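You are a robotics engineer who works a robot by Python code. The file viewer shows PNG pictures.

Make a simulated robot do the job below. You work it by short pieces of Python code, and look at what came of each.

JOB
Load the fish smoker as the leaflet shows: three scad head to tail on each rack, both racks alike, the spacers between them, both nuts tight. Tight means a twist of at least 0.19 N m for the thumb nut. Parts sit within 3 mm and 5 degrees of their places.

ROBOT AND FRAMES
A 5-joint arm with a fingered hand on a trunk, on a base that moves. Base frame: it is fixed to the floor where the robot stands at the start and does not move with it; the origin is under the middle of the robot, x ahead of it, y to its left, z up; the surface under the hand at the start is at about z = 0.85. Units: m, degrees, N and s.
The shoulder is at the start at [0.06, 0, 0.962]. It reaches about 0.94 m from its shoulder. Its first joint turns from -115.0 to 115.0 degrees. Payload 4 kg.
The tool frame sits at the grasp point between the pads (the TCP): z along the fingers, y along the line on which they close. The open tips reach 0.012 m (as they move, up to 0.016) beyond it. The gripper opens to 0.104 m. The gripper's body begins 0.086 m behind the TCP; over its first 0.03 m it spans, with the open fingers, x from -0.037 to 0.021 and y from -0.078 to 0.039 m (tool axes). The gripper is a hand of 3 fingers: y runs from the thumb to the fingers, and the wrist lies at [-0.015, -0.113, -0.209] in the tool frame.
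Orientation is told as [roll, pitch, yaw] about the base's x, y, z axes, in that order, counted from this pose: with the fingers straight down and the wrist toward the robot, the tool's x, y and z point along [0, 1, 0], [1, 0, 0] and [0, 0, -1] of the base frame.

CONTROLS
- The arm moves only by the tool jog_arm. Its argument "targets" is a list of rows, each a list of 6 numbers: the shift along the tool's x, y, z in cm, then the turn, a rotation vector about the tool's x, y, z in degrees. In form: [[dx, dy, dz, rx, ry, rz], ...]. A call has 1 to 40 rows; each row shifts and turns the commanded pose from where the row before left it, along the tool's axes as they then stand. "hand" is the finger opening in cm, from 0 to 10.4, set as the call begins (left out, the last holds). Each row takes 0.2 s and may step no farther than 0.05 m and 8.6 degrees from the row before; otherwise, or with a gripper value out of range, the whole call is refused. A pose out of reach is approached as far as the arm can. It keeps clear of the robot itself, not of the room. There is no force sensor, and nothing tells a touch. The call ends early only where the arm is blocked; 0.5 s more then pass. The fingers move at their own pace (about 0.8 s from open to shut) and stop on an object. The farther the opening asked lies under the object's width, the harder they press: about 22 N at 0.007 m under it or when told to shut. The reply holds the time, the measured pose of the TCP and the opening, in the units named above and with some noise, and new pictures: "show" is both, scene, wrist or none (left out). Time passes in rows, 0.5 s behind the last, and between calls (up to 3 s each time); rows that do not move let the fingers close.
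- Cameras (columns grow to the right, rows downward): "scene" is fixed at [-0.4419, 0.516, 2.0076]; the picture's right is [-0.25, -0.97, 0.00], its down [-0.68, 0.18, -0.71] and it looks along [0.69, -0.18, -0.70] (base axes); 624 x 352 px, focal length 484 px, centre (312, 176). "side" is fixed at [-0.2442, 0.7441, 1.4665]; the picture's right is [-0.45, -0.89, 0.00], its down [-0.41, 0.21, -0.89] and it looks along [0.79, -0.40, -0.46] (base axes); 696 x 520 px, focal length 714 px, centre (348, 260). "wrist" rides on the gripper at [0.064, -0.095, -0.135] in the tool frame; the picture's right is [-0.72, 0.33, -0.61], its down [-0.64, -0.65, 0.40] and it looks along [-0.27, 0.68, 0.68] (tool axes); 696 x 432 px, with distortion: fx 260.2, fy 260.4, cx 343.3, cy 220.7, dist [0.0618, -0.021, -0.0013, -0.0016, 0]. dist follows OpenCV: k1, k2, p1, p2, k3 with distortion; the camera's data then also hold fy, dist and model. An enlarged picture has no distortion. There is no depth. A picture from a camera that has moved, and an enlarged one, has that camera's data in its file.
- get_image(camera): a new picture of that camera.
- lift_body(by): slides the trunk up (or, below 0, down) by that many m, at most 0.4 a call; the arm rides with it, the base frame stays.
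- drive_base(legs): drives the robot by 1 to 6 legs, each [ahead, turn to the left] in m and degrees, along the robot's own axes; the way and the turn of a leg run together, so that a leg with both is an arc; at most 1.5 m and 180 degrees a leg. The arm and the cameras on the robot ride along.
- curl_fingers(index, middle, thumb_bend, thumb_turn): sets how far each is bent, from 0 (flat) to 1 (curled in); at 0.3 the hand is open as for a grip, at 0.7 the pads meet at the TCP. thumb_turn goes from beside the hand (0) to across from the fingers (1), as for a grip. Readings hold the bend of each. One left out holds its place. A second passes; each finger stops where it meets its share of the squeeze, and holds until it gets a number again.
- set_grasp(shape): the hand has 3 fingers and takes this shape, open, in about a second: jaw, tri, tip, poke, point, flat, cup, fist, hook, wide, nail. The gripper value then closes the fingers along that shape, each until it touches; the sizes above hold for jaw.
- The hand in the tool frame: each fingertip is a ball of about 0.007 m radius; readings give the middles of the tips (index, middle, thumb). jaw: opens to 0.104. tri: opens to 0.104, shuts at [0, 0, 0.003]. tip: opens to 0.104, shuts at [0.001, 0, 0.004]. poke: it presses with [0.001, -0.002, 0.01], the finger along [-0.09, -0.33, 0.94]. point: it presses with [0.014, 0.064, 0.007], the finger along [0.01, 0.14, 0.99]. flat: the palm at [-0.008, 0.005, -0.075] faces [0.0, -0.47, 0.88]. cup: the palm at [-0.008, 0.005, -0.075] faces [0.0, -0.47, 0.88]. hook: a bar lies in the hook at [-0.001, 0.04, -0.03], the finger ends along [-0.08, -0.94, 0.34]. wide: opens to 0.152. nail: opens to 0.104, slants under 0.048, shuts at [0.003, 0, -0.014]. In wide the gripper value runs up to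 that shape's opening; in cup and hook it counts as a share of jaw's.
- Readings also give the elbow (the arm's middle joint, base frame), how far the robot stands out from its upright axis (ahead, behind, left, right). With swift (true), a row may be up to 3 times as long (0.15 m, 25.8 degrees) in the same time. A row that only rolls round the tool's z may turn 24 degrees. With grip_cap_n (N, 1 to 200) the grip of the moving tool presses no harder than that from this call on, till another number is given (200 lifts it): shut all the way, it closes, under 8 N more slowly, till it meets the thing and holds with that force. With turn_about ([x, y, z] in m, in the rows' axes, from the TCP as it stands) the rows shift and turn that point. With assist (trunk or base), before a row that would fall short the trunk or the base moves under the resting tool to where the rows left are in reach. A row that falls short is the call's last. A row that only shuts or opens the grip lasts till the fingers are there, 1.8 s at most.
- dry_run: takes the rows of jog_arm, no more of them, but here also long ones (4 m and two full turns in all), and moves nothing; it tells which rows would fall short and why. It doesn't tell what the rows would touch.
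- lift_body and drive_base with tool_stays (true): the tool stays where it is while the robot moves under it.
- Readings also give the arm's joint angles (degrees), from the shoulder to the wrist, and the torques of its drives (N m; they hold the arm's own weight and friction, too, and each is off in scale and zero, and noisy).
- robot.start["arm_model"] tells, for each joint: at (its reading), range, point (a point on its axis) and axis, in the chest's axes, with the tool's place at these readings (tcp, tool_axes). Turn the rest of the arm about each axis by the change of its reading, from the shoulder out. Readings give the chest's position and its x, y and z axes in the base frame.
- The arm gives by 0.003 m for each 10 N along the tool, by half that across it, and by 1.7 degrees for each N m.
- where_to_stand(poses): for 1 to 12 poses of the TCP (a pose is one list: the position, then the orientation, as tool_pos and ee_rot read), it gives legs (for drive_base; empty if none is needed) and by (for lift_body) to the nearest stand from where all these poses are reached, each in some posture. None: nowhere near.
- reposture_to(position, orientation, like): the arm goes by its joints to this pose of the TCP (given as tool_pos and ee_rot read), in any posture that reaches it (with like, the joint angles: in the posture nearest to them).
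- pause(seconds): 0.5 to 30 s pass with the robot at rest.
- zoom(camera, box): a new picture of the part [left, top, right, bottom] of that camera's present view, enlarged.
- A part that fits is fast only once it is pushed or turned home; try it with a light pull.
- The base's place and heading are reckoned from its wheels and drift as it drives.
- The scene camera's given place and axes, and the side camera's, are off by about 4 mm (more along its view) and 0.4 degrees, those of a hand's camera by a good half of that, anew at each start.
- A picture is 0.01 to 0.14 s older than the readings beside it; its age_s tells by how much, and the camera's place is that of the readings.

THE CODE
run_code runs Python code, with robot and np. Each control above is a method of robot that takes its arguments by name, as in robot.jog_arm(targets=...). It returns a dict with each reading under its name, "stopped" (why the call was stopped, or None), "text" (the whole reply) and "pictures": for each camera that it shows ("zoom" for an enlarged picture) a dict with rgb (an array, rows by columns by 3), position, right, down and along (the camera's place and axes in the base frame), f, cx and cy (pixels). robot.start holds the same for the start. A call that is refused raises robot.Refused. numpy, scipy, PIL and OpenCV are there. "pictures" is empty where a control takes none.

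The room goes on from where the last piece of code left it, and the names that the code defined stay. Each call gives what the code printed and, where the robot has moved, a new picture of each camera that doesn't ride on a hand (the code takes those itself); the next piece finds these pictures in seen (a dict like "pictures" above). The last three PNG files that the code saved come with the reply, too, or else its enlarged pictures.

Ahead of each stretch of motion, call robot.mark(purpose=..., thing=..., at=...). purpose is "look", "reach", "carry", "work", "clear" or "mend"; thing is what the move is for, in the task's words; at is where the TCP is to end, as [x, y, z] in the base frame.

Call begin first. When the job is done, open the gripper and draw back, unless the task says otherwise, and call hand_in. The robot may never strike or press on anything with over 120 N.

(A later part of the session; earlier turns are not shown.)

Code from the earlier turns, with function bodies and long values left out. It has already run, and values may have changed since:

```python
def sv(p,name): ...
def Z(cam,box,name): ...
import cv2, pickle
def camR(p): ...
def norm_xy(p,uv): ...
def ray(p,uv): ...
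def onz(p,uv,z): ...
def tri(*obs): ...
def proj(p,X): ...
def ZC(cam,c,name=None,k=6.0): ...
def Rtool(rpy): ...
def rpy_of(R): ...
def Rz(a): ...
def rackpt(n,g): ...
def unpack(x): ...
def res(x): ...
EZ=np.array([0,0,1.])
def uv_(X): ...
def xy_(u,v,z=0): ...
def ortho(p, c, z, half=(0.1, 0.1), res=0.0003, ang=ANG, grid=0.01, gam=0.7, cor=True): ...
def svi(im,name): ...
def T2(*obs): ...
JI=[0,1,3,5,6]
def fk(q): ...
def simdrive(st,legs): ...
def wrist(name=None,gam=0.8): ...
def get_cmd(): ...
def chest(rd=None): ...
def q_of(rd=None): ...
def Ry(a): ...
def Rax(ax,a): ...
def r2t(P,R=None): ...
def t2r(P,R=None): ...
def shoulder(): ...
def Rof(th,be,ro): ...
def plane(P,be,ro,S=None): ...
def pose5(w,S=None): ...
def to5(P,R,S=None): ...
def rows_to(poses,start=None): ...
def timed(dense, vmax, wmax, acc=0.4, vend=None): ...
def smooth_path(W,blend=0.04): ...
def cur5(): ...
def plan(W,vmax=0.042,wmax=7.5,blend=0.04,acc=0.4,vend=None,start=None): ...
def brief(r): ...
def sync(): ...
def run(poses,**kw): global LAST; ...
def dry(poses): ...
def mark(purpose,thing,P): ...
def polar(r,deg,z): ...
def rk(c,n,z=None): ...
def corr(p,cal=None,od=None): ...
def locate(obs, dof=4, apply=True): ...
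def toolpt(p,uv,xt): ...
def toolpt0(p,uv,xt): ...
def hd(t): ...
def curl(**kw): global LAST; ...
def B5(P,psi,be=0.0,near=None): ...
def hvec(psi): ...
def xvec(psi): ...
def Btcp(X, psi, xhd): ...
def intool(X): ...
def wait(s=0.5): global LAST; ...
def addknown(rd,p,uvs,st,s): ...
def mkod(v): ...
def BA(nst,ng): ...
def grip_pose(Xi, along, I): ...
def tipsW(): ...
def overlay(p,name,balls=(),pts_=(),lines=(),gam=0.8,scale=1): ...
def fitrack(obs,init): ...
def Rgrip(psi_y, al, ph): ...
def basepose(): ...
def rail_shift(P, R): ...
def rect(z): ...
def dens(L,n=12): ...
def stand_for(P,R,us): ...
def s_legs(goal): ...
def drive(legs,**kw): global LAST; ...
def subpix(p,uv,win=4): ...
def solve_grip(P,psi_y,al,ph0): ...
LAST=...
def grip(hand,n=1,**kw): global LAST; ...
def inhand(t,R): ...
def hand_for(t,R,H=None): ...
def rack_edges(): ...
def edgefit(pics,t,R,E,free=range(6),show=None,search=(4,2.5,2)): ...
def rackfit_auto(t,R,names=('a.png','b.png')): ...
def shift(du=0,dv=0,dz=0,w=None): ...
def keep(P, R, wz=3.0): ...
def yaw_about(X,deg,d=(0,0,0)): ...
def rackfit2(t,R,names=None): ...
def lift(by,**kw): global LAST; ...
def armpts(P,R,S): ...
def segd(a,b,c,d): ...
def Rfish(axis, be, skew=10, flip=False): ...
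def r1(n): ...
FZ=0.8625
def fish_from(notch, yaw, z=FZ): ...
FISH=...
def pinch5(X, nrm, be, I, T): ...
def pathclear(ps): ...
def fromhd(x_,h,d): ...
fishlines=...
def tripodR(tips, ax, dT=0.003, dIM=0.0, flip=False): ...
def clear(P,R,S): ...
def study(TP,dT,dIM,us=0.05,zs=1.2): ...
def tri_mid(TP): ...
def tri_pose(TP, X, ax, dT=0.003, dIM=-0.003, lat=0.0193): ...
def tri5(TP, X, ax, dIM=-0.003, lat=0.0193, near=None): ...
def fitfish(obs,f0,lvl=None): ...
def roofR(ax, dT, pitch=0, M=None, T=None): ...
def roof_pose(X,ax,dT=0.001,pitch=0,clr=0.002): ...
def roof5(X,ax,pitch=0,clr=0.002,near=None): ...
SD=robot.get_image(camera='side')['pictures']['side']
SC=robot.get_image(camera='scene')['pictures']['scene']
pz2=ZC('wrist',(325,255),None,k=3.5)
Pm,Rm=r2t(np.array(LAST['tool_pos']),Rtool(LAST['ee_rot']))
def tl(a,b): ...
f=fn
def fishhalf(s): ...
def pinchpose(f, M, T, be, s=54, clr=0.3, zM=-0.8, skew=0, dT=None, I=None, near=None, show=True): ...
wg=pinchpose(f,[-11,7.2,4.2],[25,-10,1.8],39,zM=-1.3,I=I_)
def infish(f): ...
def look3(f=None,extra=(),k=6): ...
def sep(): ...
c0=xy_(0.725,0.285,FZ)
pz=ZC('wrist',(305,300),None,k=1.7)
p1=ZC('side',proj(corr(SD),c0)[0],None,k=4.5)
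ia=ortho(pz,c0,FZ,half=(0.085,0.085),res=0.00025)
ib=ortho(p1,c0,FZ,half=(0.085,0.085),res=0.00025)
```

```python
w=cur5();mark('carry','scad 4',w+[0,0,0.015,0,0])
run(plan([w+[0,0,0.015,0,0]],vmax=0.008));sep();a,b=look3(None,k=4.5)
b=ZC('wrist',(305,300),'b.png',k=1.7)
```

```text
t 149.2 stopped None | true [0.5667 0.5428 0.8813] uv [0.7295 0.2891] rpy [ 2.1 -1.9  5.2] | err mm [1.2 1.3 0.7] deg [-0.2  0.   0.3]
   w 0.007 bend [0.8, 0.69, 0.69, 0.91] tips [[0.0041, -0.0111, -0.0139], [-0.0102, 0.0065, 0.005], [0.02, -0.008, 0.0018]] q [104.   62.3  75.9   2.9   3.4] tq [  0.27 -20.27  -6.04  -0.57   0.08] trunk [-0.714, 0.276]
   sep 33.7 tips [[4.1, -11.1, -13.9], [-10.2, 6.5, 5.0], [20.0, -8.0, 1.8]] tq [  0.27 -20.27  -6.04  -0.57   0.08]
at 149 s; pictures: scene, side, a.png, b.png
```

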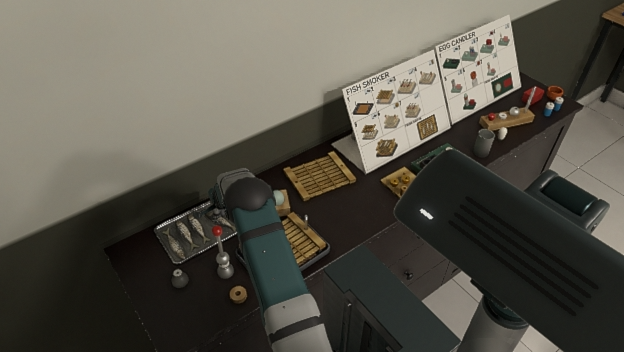

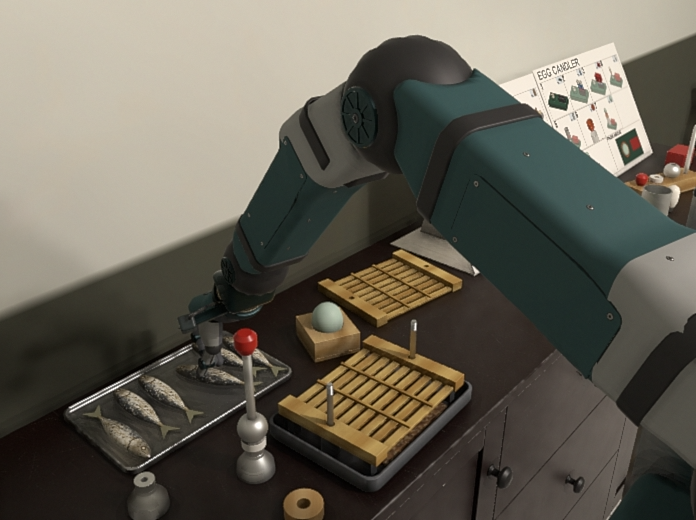

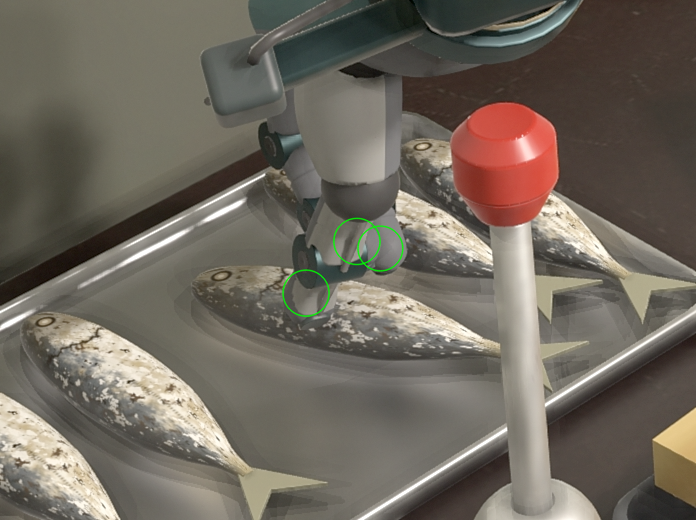

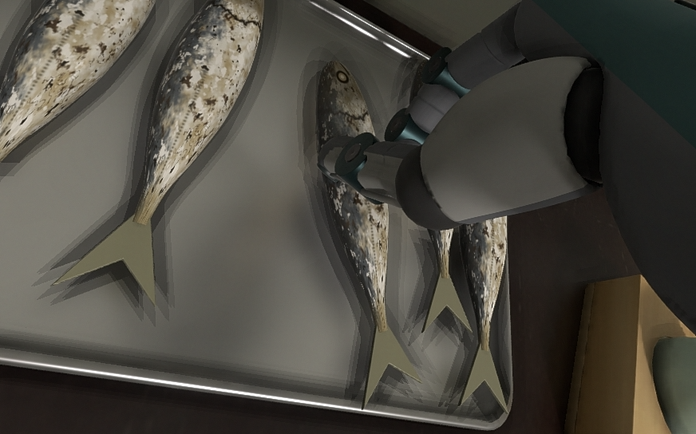

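```python
c0=xy_(0.735,0.295,FZ)
pw=wrist();pz=ZC('wrist',(305,300),None,k=1.6)
p1=ZC('side',proj(corr(SD),c0)[0],None,k=4.2)
ia=ortho(pz,c0,FZ,half=(0.09,0.09),res=0.00026);ib=ortho(p1,c0,FZ,half=(0.09,0.09),res=0.00026)
svi(np.hstack([ia,ib]),'a.png')
pz4=ZC('wrist',(345,245),None,k=4)
svi((255*(cv2.resize(pz4['rgb'],None,fx=1.5,fy=1.5,interpolation=cv2.INTER_CUBIC)/255.)**0.55).astype(np.uint8),'b.png')
for nm,uv in (('DIP .82',(590,282)),('PIP .82',(707,103))):
    q=corr(pz2);o,d=ray(q,np.array(uv)/1.5);o=Rm.T@(o-Pm);d=Rm.T@d;print(nm,(1000*(o+d*(0.0135-o[0])/d[0])).round(1))
```

```text
DIP .82 [ 13.5   0.4 -20. ]
PIP .82 [ 13.5  26.6 -29.2]
at 149 s; pictures: a.png, b.png
```

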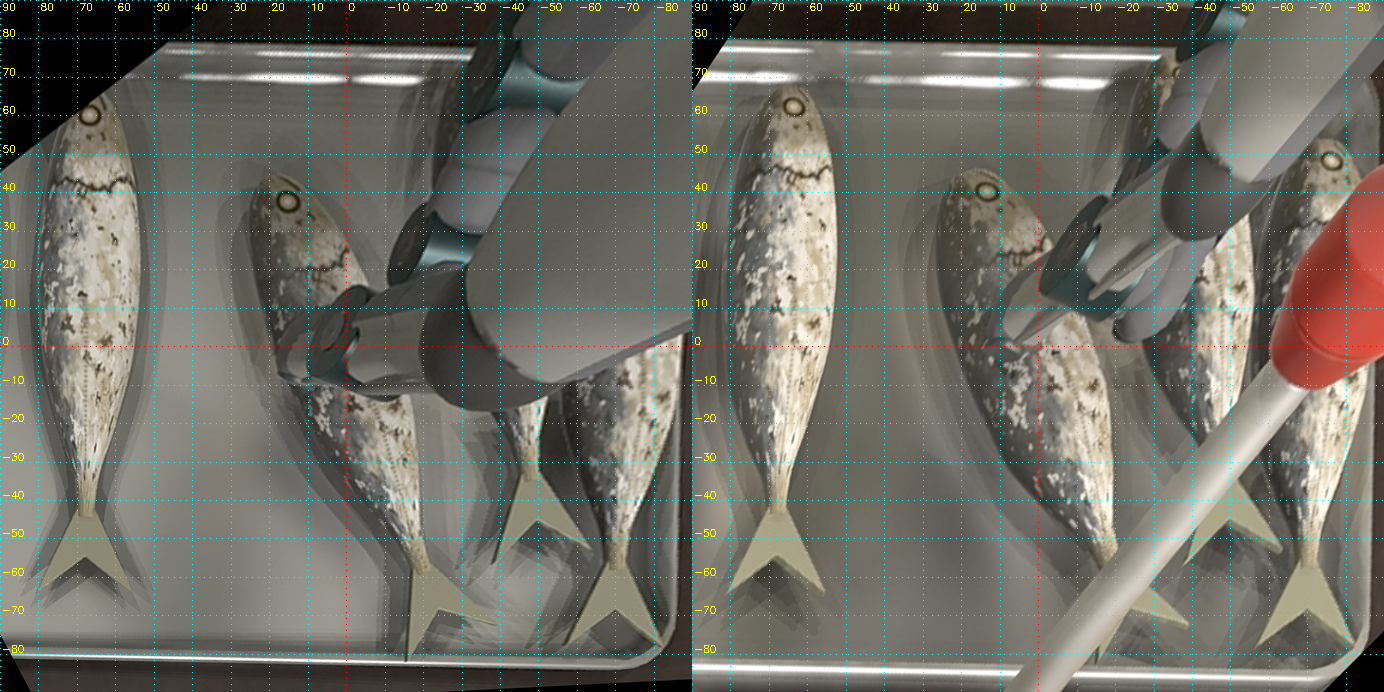

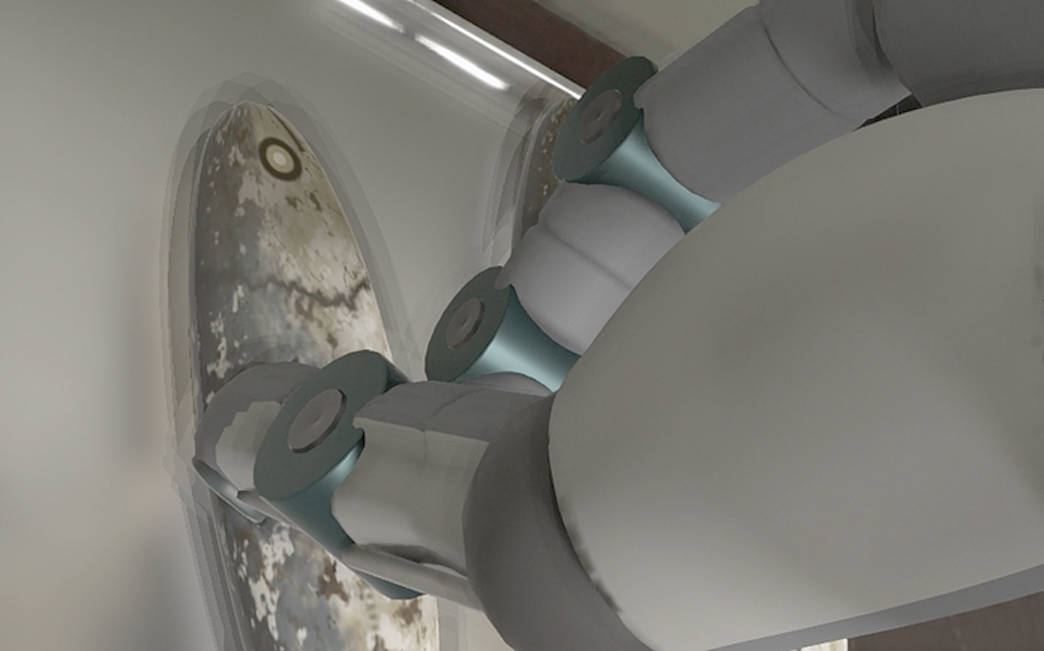

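```python
FISH[4]=fish_from((-68.3,-15.3),21.3);FISH[5]=fish_from((-45,-40.3),7);f=FISH[4]
print(infish(f))
for be in (28,31,34,37): w=pinchpose(f,[-10.5,6.8,4.5],[25,-10.5,1.8],be,zM=-1.0,I=[4.5,-11.1,-13.9])
for be in (28,31,34,37): w=pinchpose(f,[-10.5,6.8,4.5],[25,-10.5,1.8],be,zM=-1.0,I=[4.7,-14,-18.3])
overlay(pz,'a.png',lines=fishlines(f)+fishlines(FISH[5]),balls=tipsW());overlay(p1,'b.png',lines=fishlines(f)+fishlines(FISH[5]),balls=tipsW())
```

```text
[[  2.7   5.2  32.5]
 [  8.6 -16.7  13.6]
 [ 15.7  15.9  17.5]]
w [  0.5689   0.5414   0.8661  28.     -11.3174] M [ 11.  -19.8  -1. ] T [11.  19.7  1.2] skew 0.0 I [ 4.8  1.7 18.6] gap 2.3
w [  0.5687   0.5413   0.8657  31.     -11.2049] M [ 11.  -19.8  -1. ] T [11.  19.8  0.1] skew 0.0 I [ 4.   2.2 17.7] gap 1.4
w [  0.5685   0.5413   0.8652  34.     -11.1718] M [ 11.  -19.8  -1. ] T [11.  19.8 -1.1] skew -0.0 I [ 3.3  2.8 16.7] gap 0.5
w [  0.5683   0.5413   0.8648  37.     -11.2233] M [ 11.  -19.8  -1. ] T [11.  19.8 -2.3] skew 0.0 I [ 2.5  3.3 15.7] gap -0.5
w [  0.5689   0.5414   0.8661  28.     -11.3174] M [ 11.  -19.8  -1. ] T [11.  19.7  1.2] skew 0.0 I [ 3.2  3.1 23.4] gap 7.2
w [  0.5687   0.5413   0.8657  31.     -11.2049] M [ 11.  -19.8  -1. ] T [11.  19.8  0.1] skew 0.0 I [ 2.2  3.9 22.4] gap 6.2
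w [  0.5685   0.5413   0.8652  34.     -11.1718] M [ 11.  -19.8  -1. ] T [11.  19.8 -1.1] skew -0.0 I [ 1.2  4.5 21.2] gap 5.1
w [  0.5683   0.5413   0.8648  37.     -11.2233] M [ 11.  -19.8  -1. ] T [11.  19.8 -2.3] skew 0.0 I [ 0.2  5.2 20.1] gap 4.0
at 149 s; pictures: a.png, b.png
```

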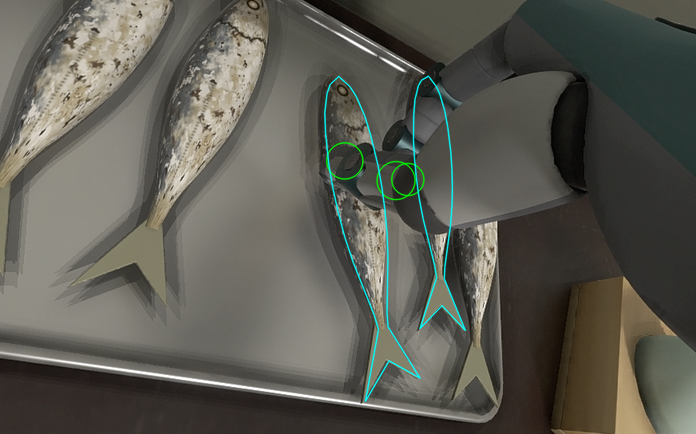

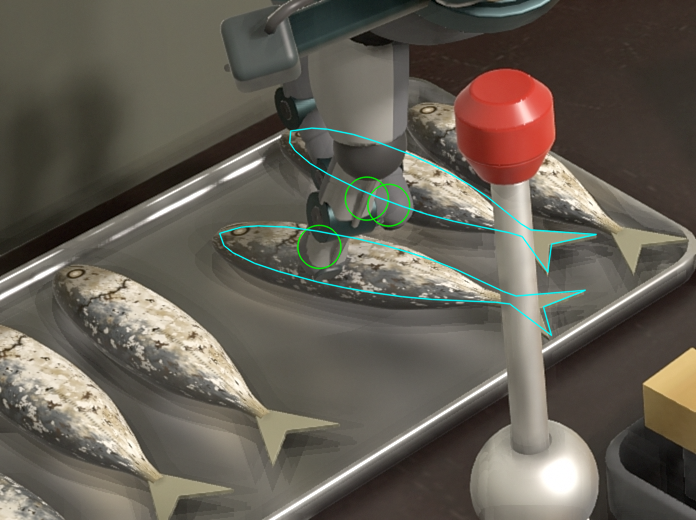

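```python
wg=pinchpose(f,[-10.5,6.8,4.5],[25,-10.5,1.8],29,s=56,clr=0.8,zM=-1.0,I=[4.5,-11.1,-13.9])
mark('mend','scad 4',wg)
curl(thumb_bend=0.68,thumb_turn=0.755);sep()
ps=plan([wg+[0,0,0.016,0,0]],wmax=6);pathclear(ps);run(ps);sep();print(infish(f))
```

```text
w [  0.5677   0.5396   0.8659  29.     -11.4089] M [  9.  -20.3  -1. ] T [ 9.  19.2  0.8] skew -0.0 I [ 2.6  1.4 18.3] gap 2.1
bend [0.8, 0.69, 0.69, 0.82] w 0.0148 stopped None tips [[0.0035, -0.0126, -0.0134], [-0.0102, 0.0065, 0.005], [0.0299, -0.0137, 0.0012]]
   x,h,d [[3.5, -2.0, -18.3], [-10.2, 2.2, 7.9], [29.9, -11.7, -7.3]]
   sep 45.1 tips [[3.5, -12.6, -13.4], [-10.2, 6.5, 5.0], [29.9, -13.7, 1.2]] tq [  0.05 -20.94  -5.59  -0.58   0.07]
clearance (0.039, 'wrist', 'pinhead', 'D', 0.595, 'q6', 10) max D 0.631 q6 10 28
t 151.8 stopped None | true [0.5666 0.5402 0.8811] uv [0.7284 0.2867] rpy [-5.5  8.5 17.6] | err mm [-1.1  0.6 -0.8] deg [ 0.   0.1 -0.1]
   w 0.0159 bend [0.8, 0.69, 0.69, 0.81] tips [[0.0035, -0.0126, -0.0134], [-0.0102, 0.0065, 0.005], [0.0315, -0.0139, 0.0011]] q [103.4  66.3  63.1  21.6 -11.4] tq [  0.24 -21.45  -6.31  -0.35   0.12] trunk [-0.714, 0.276]
   sep 46.6 tips [[3.5, -12.6, -13.4], [-10.2, 6.5, 5.0], [31.5, -13.9, 1.1]] tq [  0.24 -21.45  -6.31  -0.35   0.12]
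[[  0.3   2.3  33.3]
 [  8.3 -18.7  13.7]
 [  8.4  27.8  16.6]]
at 152 s; pictures: scene, side
```

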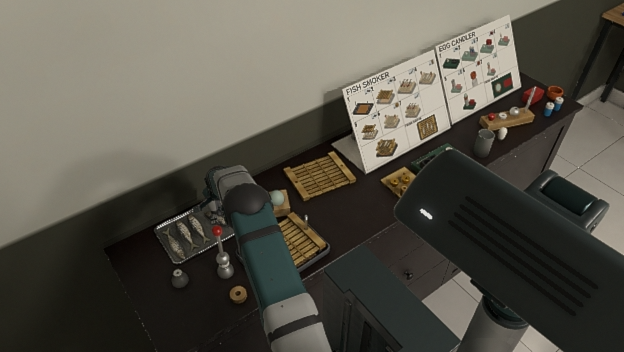

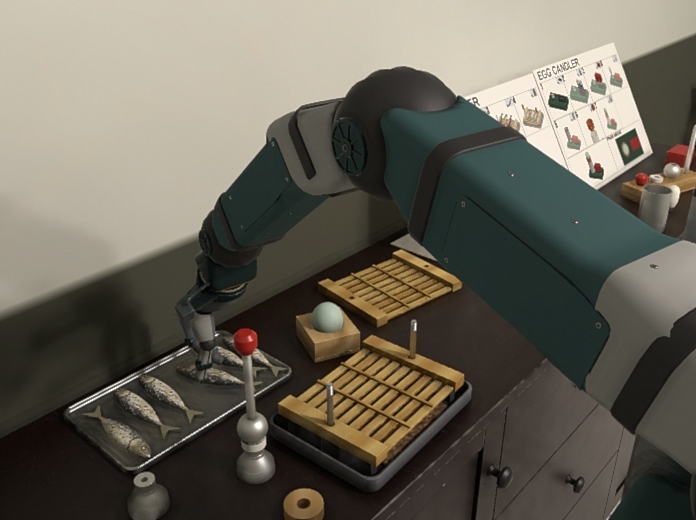

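```python
wg2=wg.copy();wg2[:3]+=-0.0016*xvec(f['ax'])+0.0006*EZ
run(plan([wg2+[0,0,0.010,0,0],wg2],vmax=0.01),grip_cap_n=6);print(infish(f))
curl(thumb_bend=0.70,thumb_turn=0.86);sep();print(infish(f));a,b=look3(f)
```

```text
t 153.1 stopped None | true [0.5679 0.5395 0.8665] uv [0.7294 0.2856] rpy [-5.6  8.6 17.6] | err mm [-0.9  1.1 -0. ] deg [-0.1  0.1  0.1]
   w 0.0159 bend [0.8, 0.69, 0.69, 0.81] tips [[0.0035, -0.0126, -0.0134], [-0.0102, 0.0065, 0.005], [0.0315, -0.0139, 0.0011]] q [103.5  68.4  61.8  20.9 -11.5] tq [ -0.02 -21.65  -5.96  -0.41   0.07] trunk [-0.714, 0.276]
[[  0.9   0.9  18.7]
 [  8.8 -20.1  -0.9]
 [  8.9  26.4   2. ]]
bend [0.8, 0.7, 0.7, 0.89] w 0.0092 stopped None tips [[0.0035, -0.0126, -0.0134], [-0.0119, 0.0052, 0.0037], [0.0217, -0.0101, 0.0024]]
   x,h,d [[3.5, -2.0, -18.3], [-11.9, 1.9, 6.1], [21.7, -9.5, -4.2]]
   sep 36.9 tips [[3.5, -12.6, -13.4], [-11.9, 5.2, 3.7], [21.7, -10.1, 2.4]] tq [  0.2  -21.15  -5.57  -0.42   0.09]
[[  1.1   0.7  18.7]
 [  7.4 -21.2   0.7]
 [  8.2  15.7   1.1]]
at 154 s; pictures: scene, side, a.png, b.png
```

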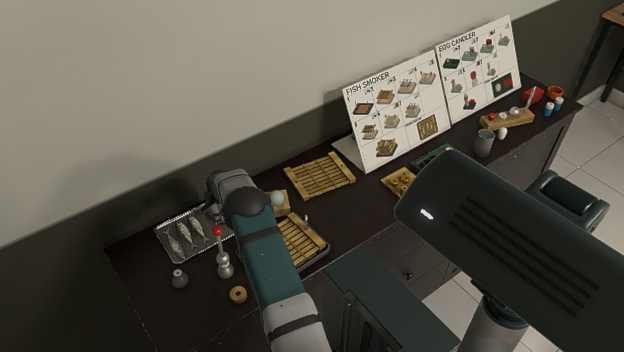

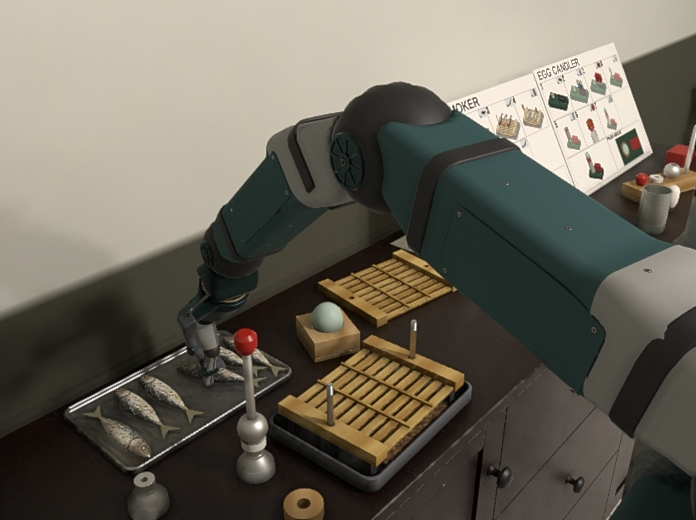

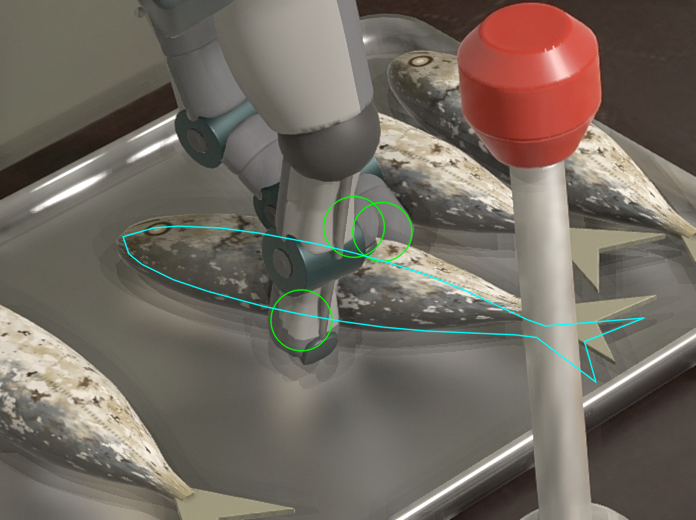

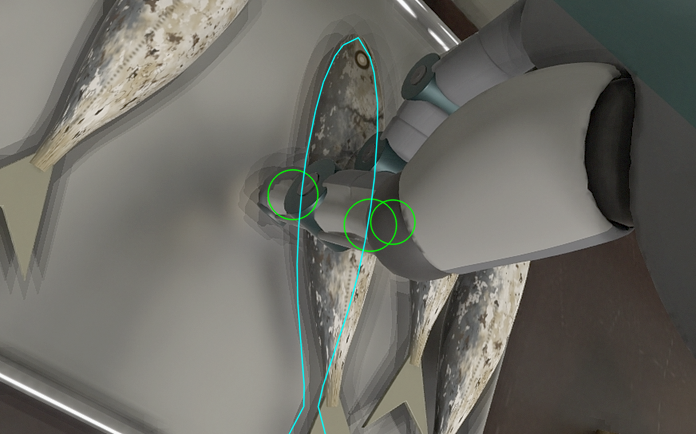

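```python
w=cur5();mark('carry','scad 4',w+[0,0,0.015,0,0])
run(plan([w+[0,0,0.015,0,0]],vmax=0.006));sep();a,b=look3(None,k=5)
```

```text
t 155.9 stopped None | true [0.5673 0.5383 0.882 ] uv [0.7284 0.2847] rpy [-5.6  8.5 17.6] | err mm [-1.5 -0.1  0.5] deg [-0.1  0.   0.1]
   w 0.0088 bend [0.8, 0.7, 0.7, 0.9] tips [[0.0035, -0.0126, -0.0134], [-0.0121, 0.0048, 0.0035], [0.0201, -0.0104, 0.003]] q [103.5  66.5  63.   21.7 -11.5] tq [  0.16 -20.93  -6.37  -0.32   0.04] trunk [-0.714, 0.276]
   sep 35.6 tips [[3.5, -12.6, -13.4], [-12.1, 4.8, 3.5], [20.1, -10.4, 3.0]] tq [  0.16 -20.93  -6.37  -0.32   0.04]
at 156 s; pictures: scene, side, a.png, b.png
```

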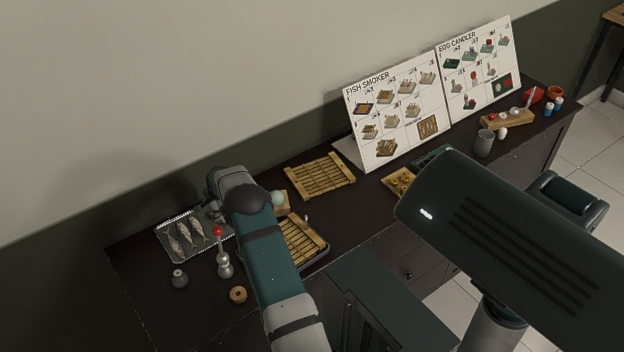

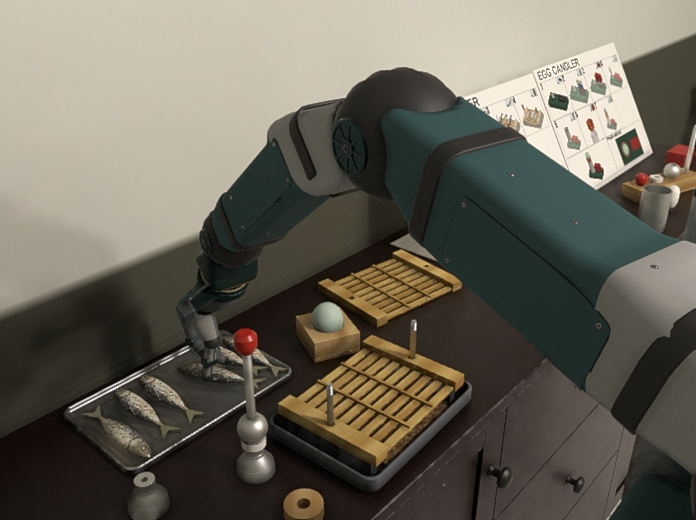

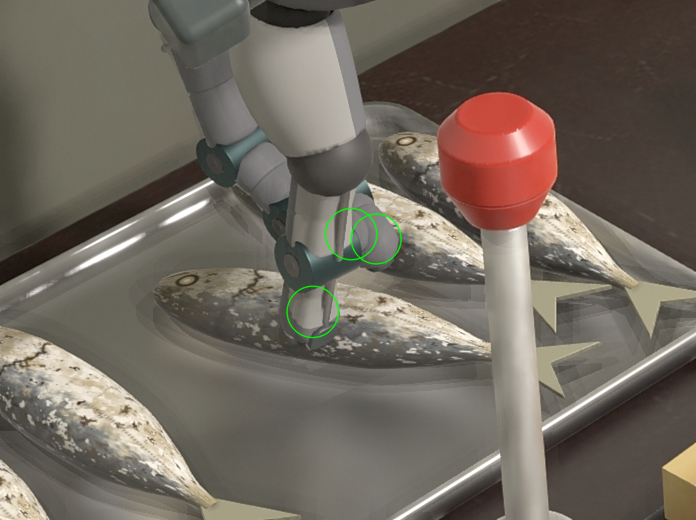

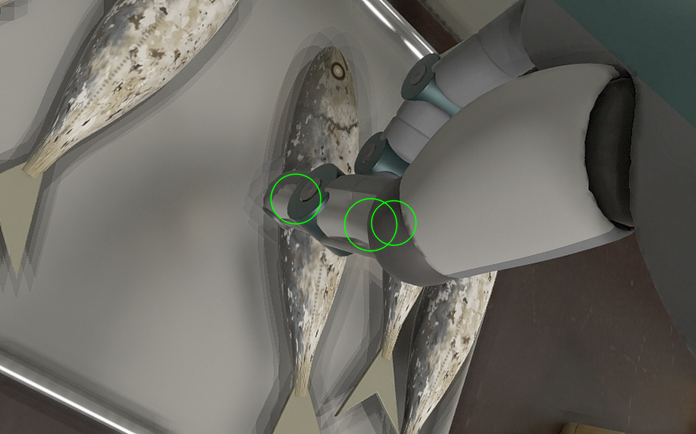

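```python
c0=xy_(0.735,0.295,FZ)
pz=ZC('wrist',(315,295),None,k=1.7)
p1=ZC('side',proj(corr(SD),c0)[0],None,k=4.2)
ia=ortho(pz,c0,FZ,half=(0.09,0.09),res=0.00026);ib=ortho(p1,c0,FZ,half=(0.09,0.09),res=0.00026)
svi(np.hstack([ia,ib]),'a.png')
overlay(pz,'b.png',lines=fishlines(f)+fishlines(FISH[5]),balls=tipsW())
print(infish(f))
```

```text
[[ -0.5   0.5  34.2]
 [  5.5 -21.5  16.5]
 [  5.6  14.1  16.1]]
at 156 s; pictures: a.png, b.png
```

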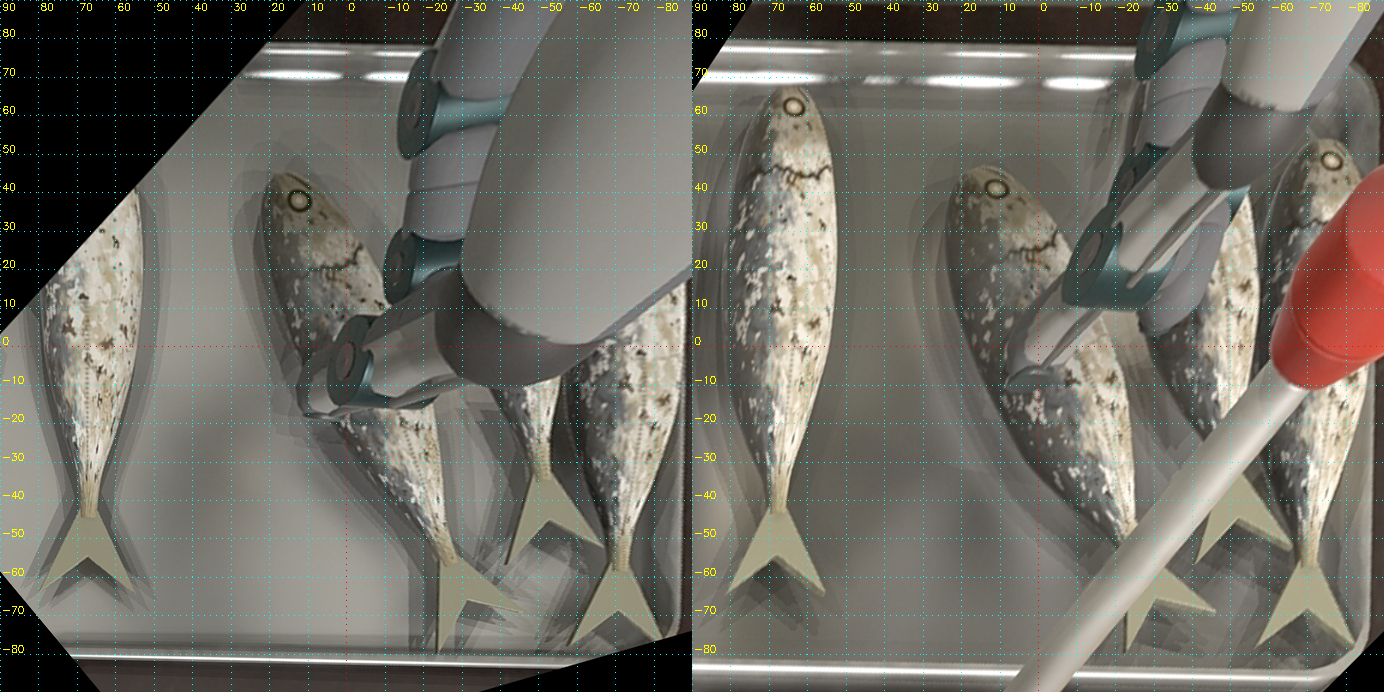

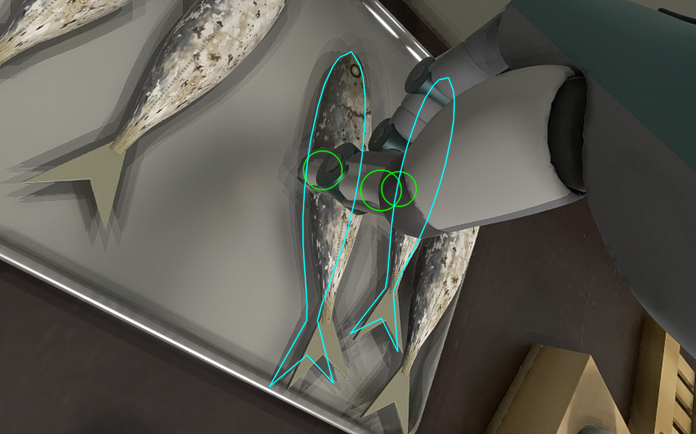

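```python
FISH[4]=fish_from((-66.3,-22.8),23.5);FISH[5]=fish_from((-45,-42.7),8);f=FISH[4]
print(infish(f))
mark('mend','scad 4',wg2)
curl(thumb_bend=0.685,thumb_turn=0.775);sep();print(infish(f))
```

```text
[[  0.7   6.   34.2]
 [  5.8 -16.2  16.5]
 [  7.3  19.4  16.1]]
bend [0.8, 0.7, 0.68, 0.89] w 0.0088 stopped None tips [[0.0035, -0.0126, -0.0134], [-0.0121, 0.0048, 0.0035], [0.0208, -0.0133, 0.0034]]
   x,h,d [[3.5, -2.0, -18.3], [-12.1, 1.7, 5.7], [20.8, -12.7, -5.3]]
   sep 37.6 tips [[3.5, -12.6, -13.4], [-12.1, 4.8, 3.5], [20.8, -13.3, 3.4]] tq [  0.29 -21.77  -6.1   -0.43   0.1 ]
[[  0.8   5.8  34. ]
 [  5.8 -16.4  16.3]
 [  5.   21.2  15.9]]
at 157 s; pictures: scene, side
```

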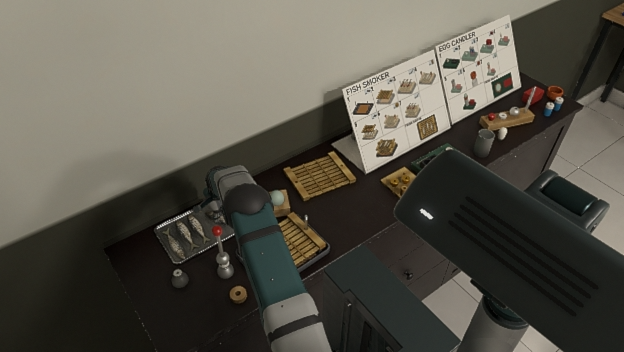

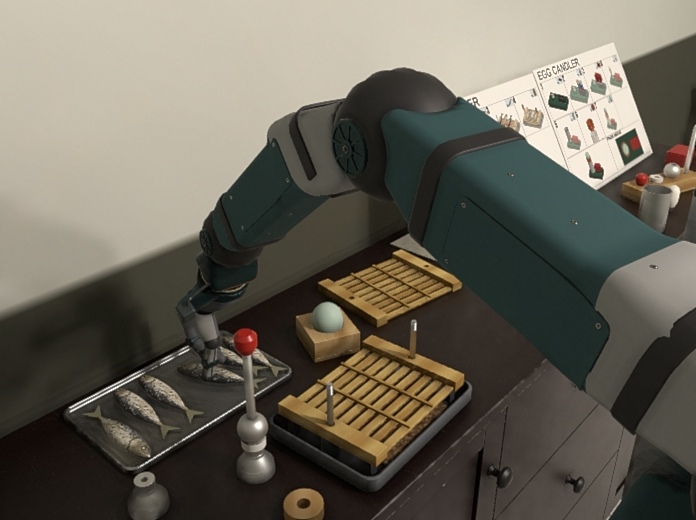

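```python
wg=pinchpose(f,[-11.5,5.0,3.6],[20,-10.5,2.8],28,s=56,clr=-0.7,zM=-0.5,I=[3.5,-12.6,-13.4])
print(cur5())
run(plan([wg+[0,0,0.014,0,0]]),grip_cap_n=200);sep();print(infish(f))
```

```text
w [  0.5712   0.538    0.8651  28.     -13.2343] M [  9.  -18.8  -0.5] T [ 9.  16.3 -0.5] skew -0.0 I [ 3.3  2.8 17.5] gap 1.3
[  0.5688   0.5385   0.8815  29.     -11.4085]
t 157.6 stopped None | true [0.5696 0.5383 0.8805] uv [0.7305 0.2838] rpy [-6.2  9.7 19. ] | err mm [-1.6  0.3  1.4] deg [ 0.   0.1 -0.1]
   w 0.0133 bend [0.8, 0.7, 0.68, 0.84] tips [[0.0035, -0.0126, -0.0134], [-0.0121, 0.0048, 0.0035], [0.0282, -0.0129, 0.0011]] q [103.6  67.8  60.3  24.1 -13.1] tq [  0.21 -21.69  -6.17  -0.31   0.11] trunk [-0.714, 0.276]
   sep 44.1 tips [[3.5, -12.6, -13.4], [-12.1, 4.8, 3.5], [28.2, -12.9, 1.1]] tq [  0.21 -21.69  -6.17  -0.31   0.11]
[[  2.4   4.2  32.9]
 [  7.7 -17.9  15. ]
 [  9.9  26.2  16.1]]
at 158 s; pictures: scene, side
```

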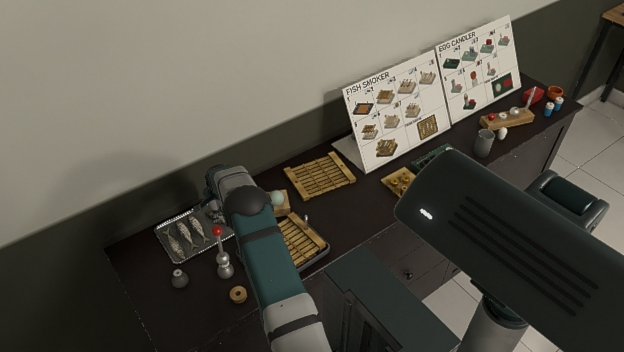

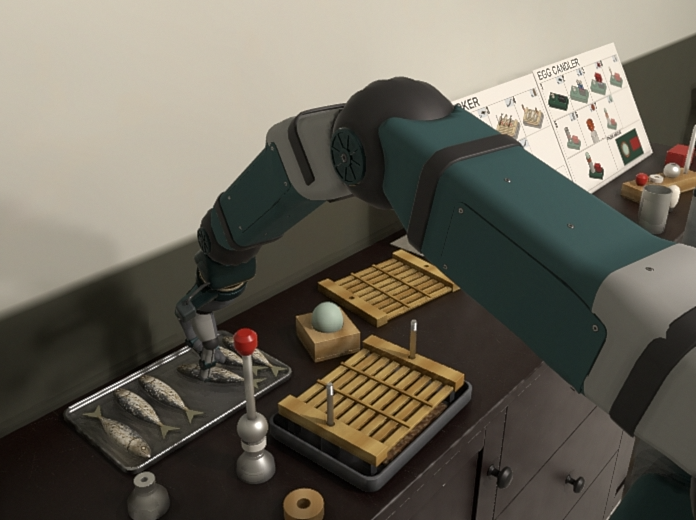

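```python
run(plan([wg],vmax=0.01),grip_cap_n=12);print(infish(f))
curl(thumb_bend=0.70,thumb_turn=0.93);sep();print(infish(f))
wait(0.7);sep();print(infish(f));a,b=look3(f)
```

```text
t 158.6 stopped None | true [0.5713 0.5384 0.8645] uv [0.7321 0.2833] rpy [-6.2  9.7 18.9] | err mm [ 0.1  0.4 -0.6] deg [ 0.   0.1 -0.2]
   w 0.0137 bend [0.8, 0.71, 0.68, 0.83] tips [[0.0035, -0.0126, -0.0134], [-0.0123, 0.0054, 0.0031], [0.0282, -0.0129, 0.0011]] q [103.6  69.7  59.   23.3 -13.1] tq [  0.18 -21.52  -5.66  -0.21   0.04] trunk [-0.714, 0.276]
[[  3.6   3.1  16.9]
 [  9.4 -19.4  -0.6]
 [ 11.2  25.    0.1]]
bend [0.8, 0.69, 0.7, 0.92] w 0.0062 stopped None tips [[0.0037, -0.011, -0.0139], [-0.0129, 0.008, 0.0047], [0.0173, -0.0102, 0.0032]]
   x,h,d [[3.7, -0.4, -17.7], [-12.9, 3.6, 8.6], [17.3, -10.1, -3.6]]
   sep 35.3 tips [[3.7, -11.0, -13.9], [-12.9, 8.0, 4.7], [17.3, -10.2, 3.2]] tq [  0.16 -20.29  -4.96  -0.41   0.12]
[[  4.2   2.4  19.1]
 [ 10.1 -21.3  -0.6]
 [  7.4  13.8   0.7]]
t 160.5 bend [0.8, 0.68, 0.7, 0.92] x,h,d [[3.7, -0.4, -17.7], [-12.9, 3.6, 8.6], [17.3, -9.0, -2.8]]
   sep 34.6 tips [[3.7, -11.0, -13.9], [-12.9, 8.0, 4.7], [17.3, -8.9, 3.2]] tq [  0.23 -19.36  -4.86  -0.4    0.01]
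[[  4.2   2.3  19.2]
 [ 10.1 -21.4  -0.5]
 [  8.5  13.2   0.6]]
at 161 s; pictures: scene, side, a.png, b.png
```

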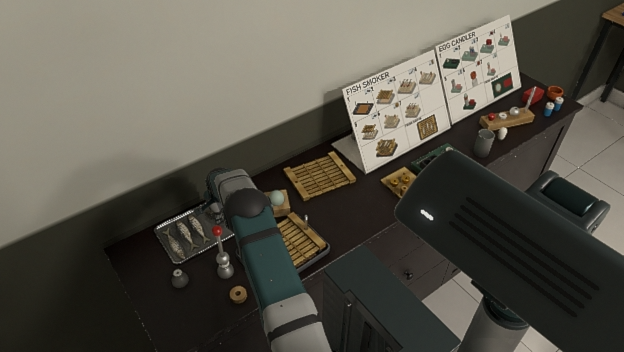

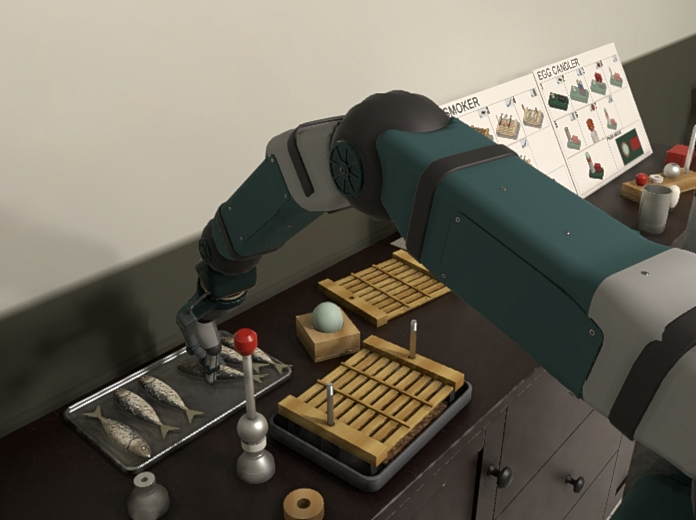

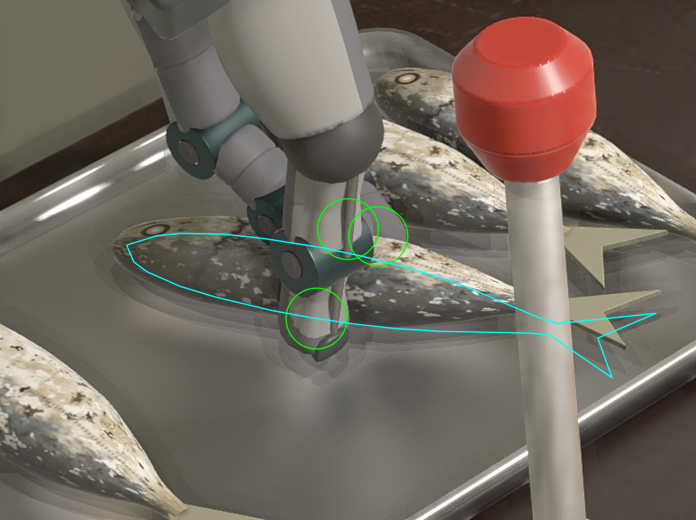

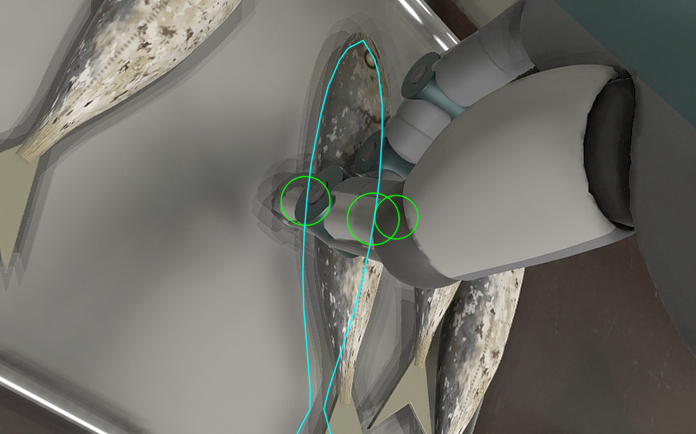

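```python
w=cur5();mark('carry','scad 4',w+[0,0,0.015,0,0])
run(plan([w+[0,0,0.015,0,0]],vmax=0.006));sep();a,b=look3(None,k=5)
```

```text
t 162.0 stopped None | true [0.5712 0.5381 0.8802] uv [0.7319 0.283 ] rpy [-6.2  9.7 18.9] | err mm [-0.   0.1  0.1] deg [ 0.   0.1 -0.2]
   w 0.0057 bend [0.8, 0.66, 0.7, 0.94] tips [[0.0037, -0.011, -0.0139], [-0.0132, 0.0101, 0.0058], [0.0153, -0.0119, 0.0041]] q [103.5  67.9  60.1  24.1 -13. ] tq [  0.18 -21.84  -5.97  -0.39   0.13] trunk [-0.714, 0.276]
   sep 36.0 tips [[3.7, -11.0, -13.9], [-13.2, 10.1, 5.8], [15.3, -11.9, 4.1]] tq [  0.18 -21.84  -5.97  -0.39   0.13]
at 162 s; pictures: scene, side, a.png, b.png
```

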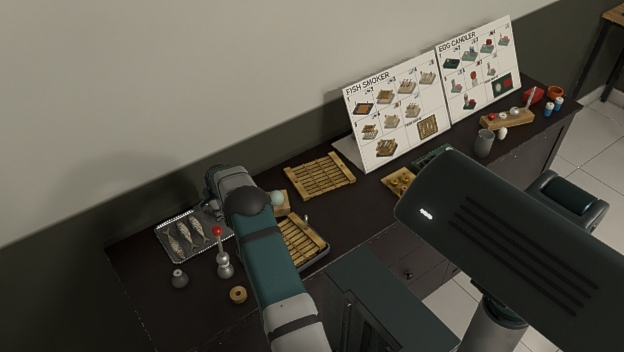

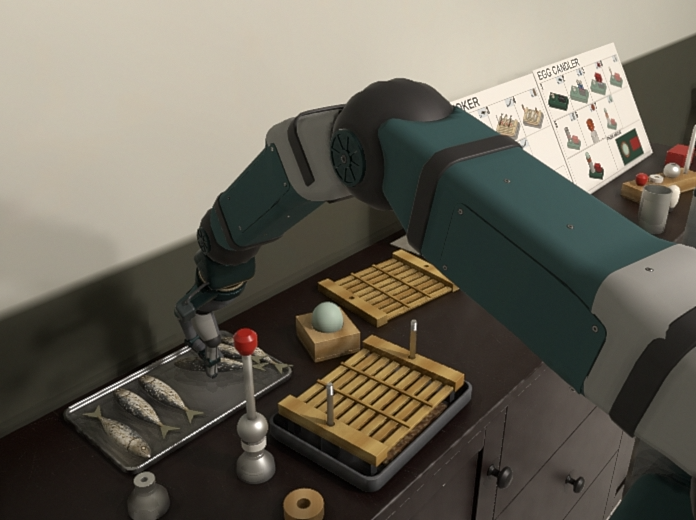

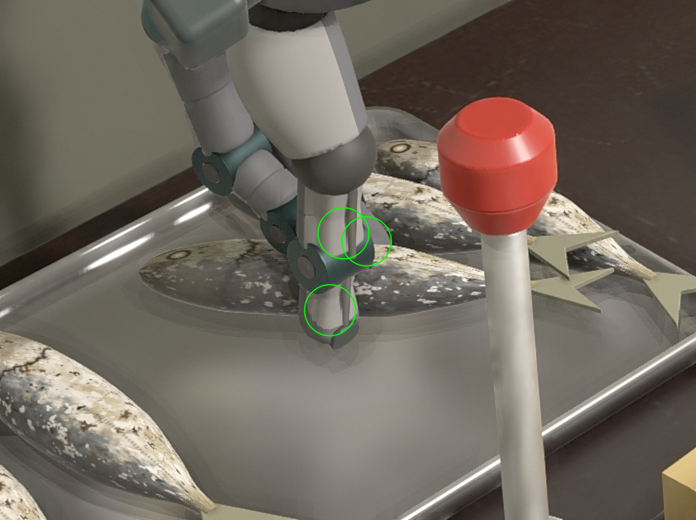

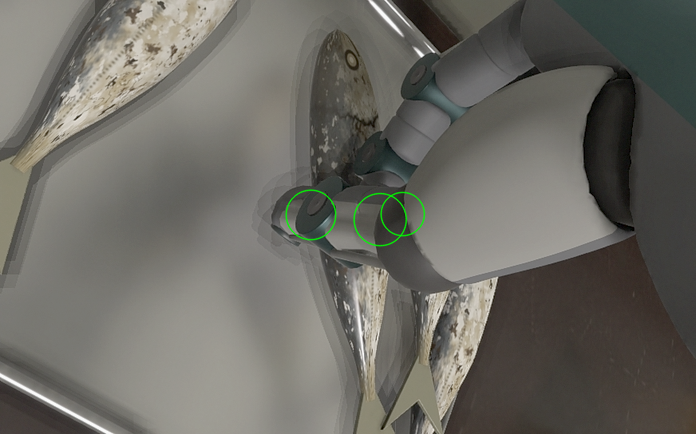

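```python
pa=ZC('side',proj(corr(SD),tipsW().mean(0))[0]+[12,5],None,k=6);pb=ZC('wrist',(335,290),None,k=1.7);pc=ZC('scene',proj(corr(SC),tipsW().mean(0))[0],None,k=6)
up=lambda p,s=1.5,g=0.65:(255*(cv2.resize(p['rgb'],None,fx=s,fy=s,interpolation=cv2.INTER_CUBIC)/255.)**g).astype(np.uint8)
svi(up(pa),'a.png');svi(up(pb),'b.png');svi(up(pc),'c.png')
```

```text
at 162 s; pictures: a.png, b.png, c.png
```

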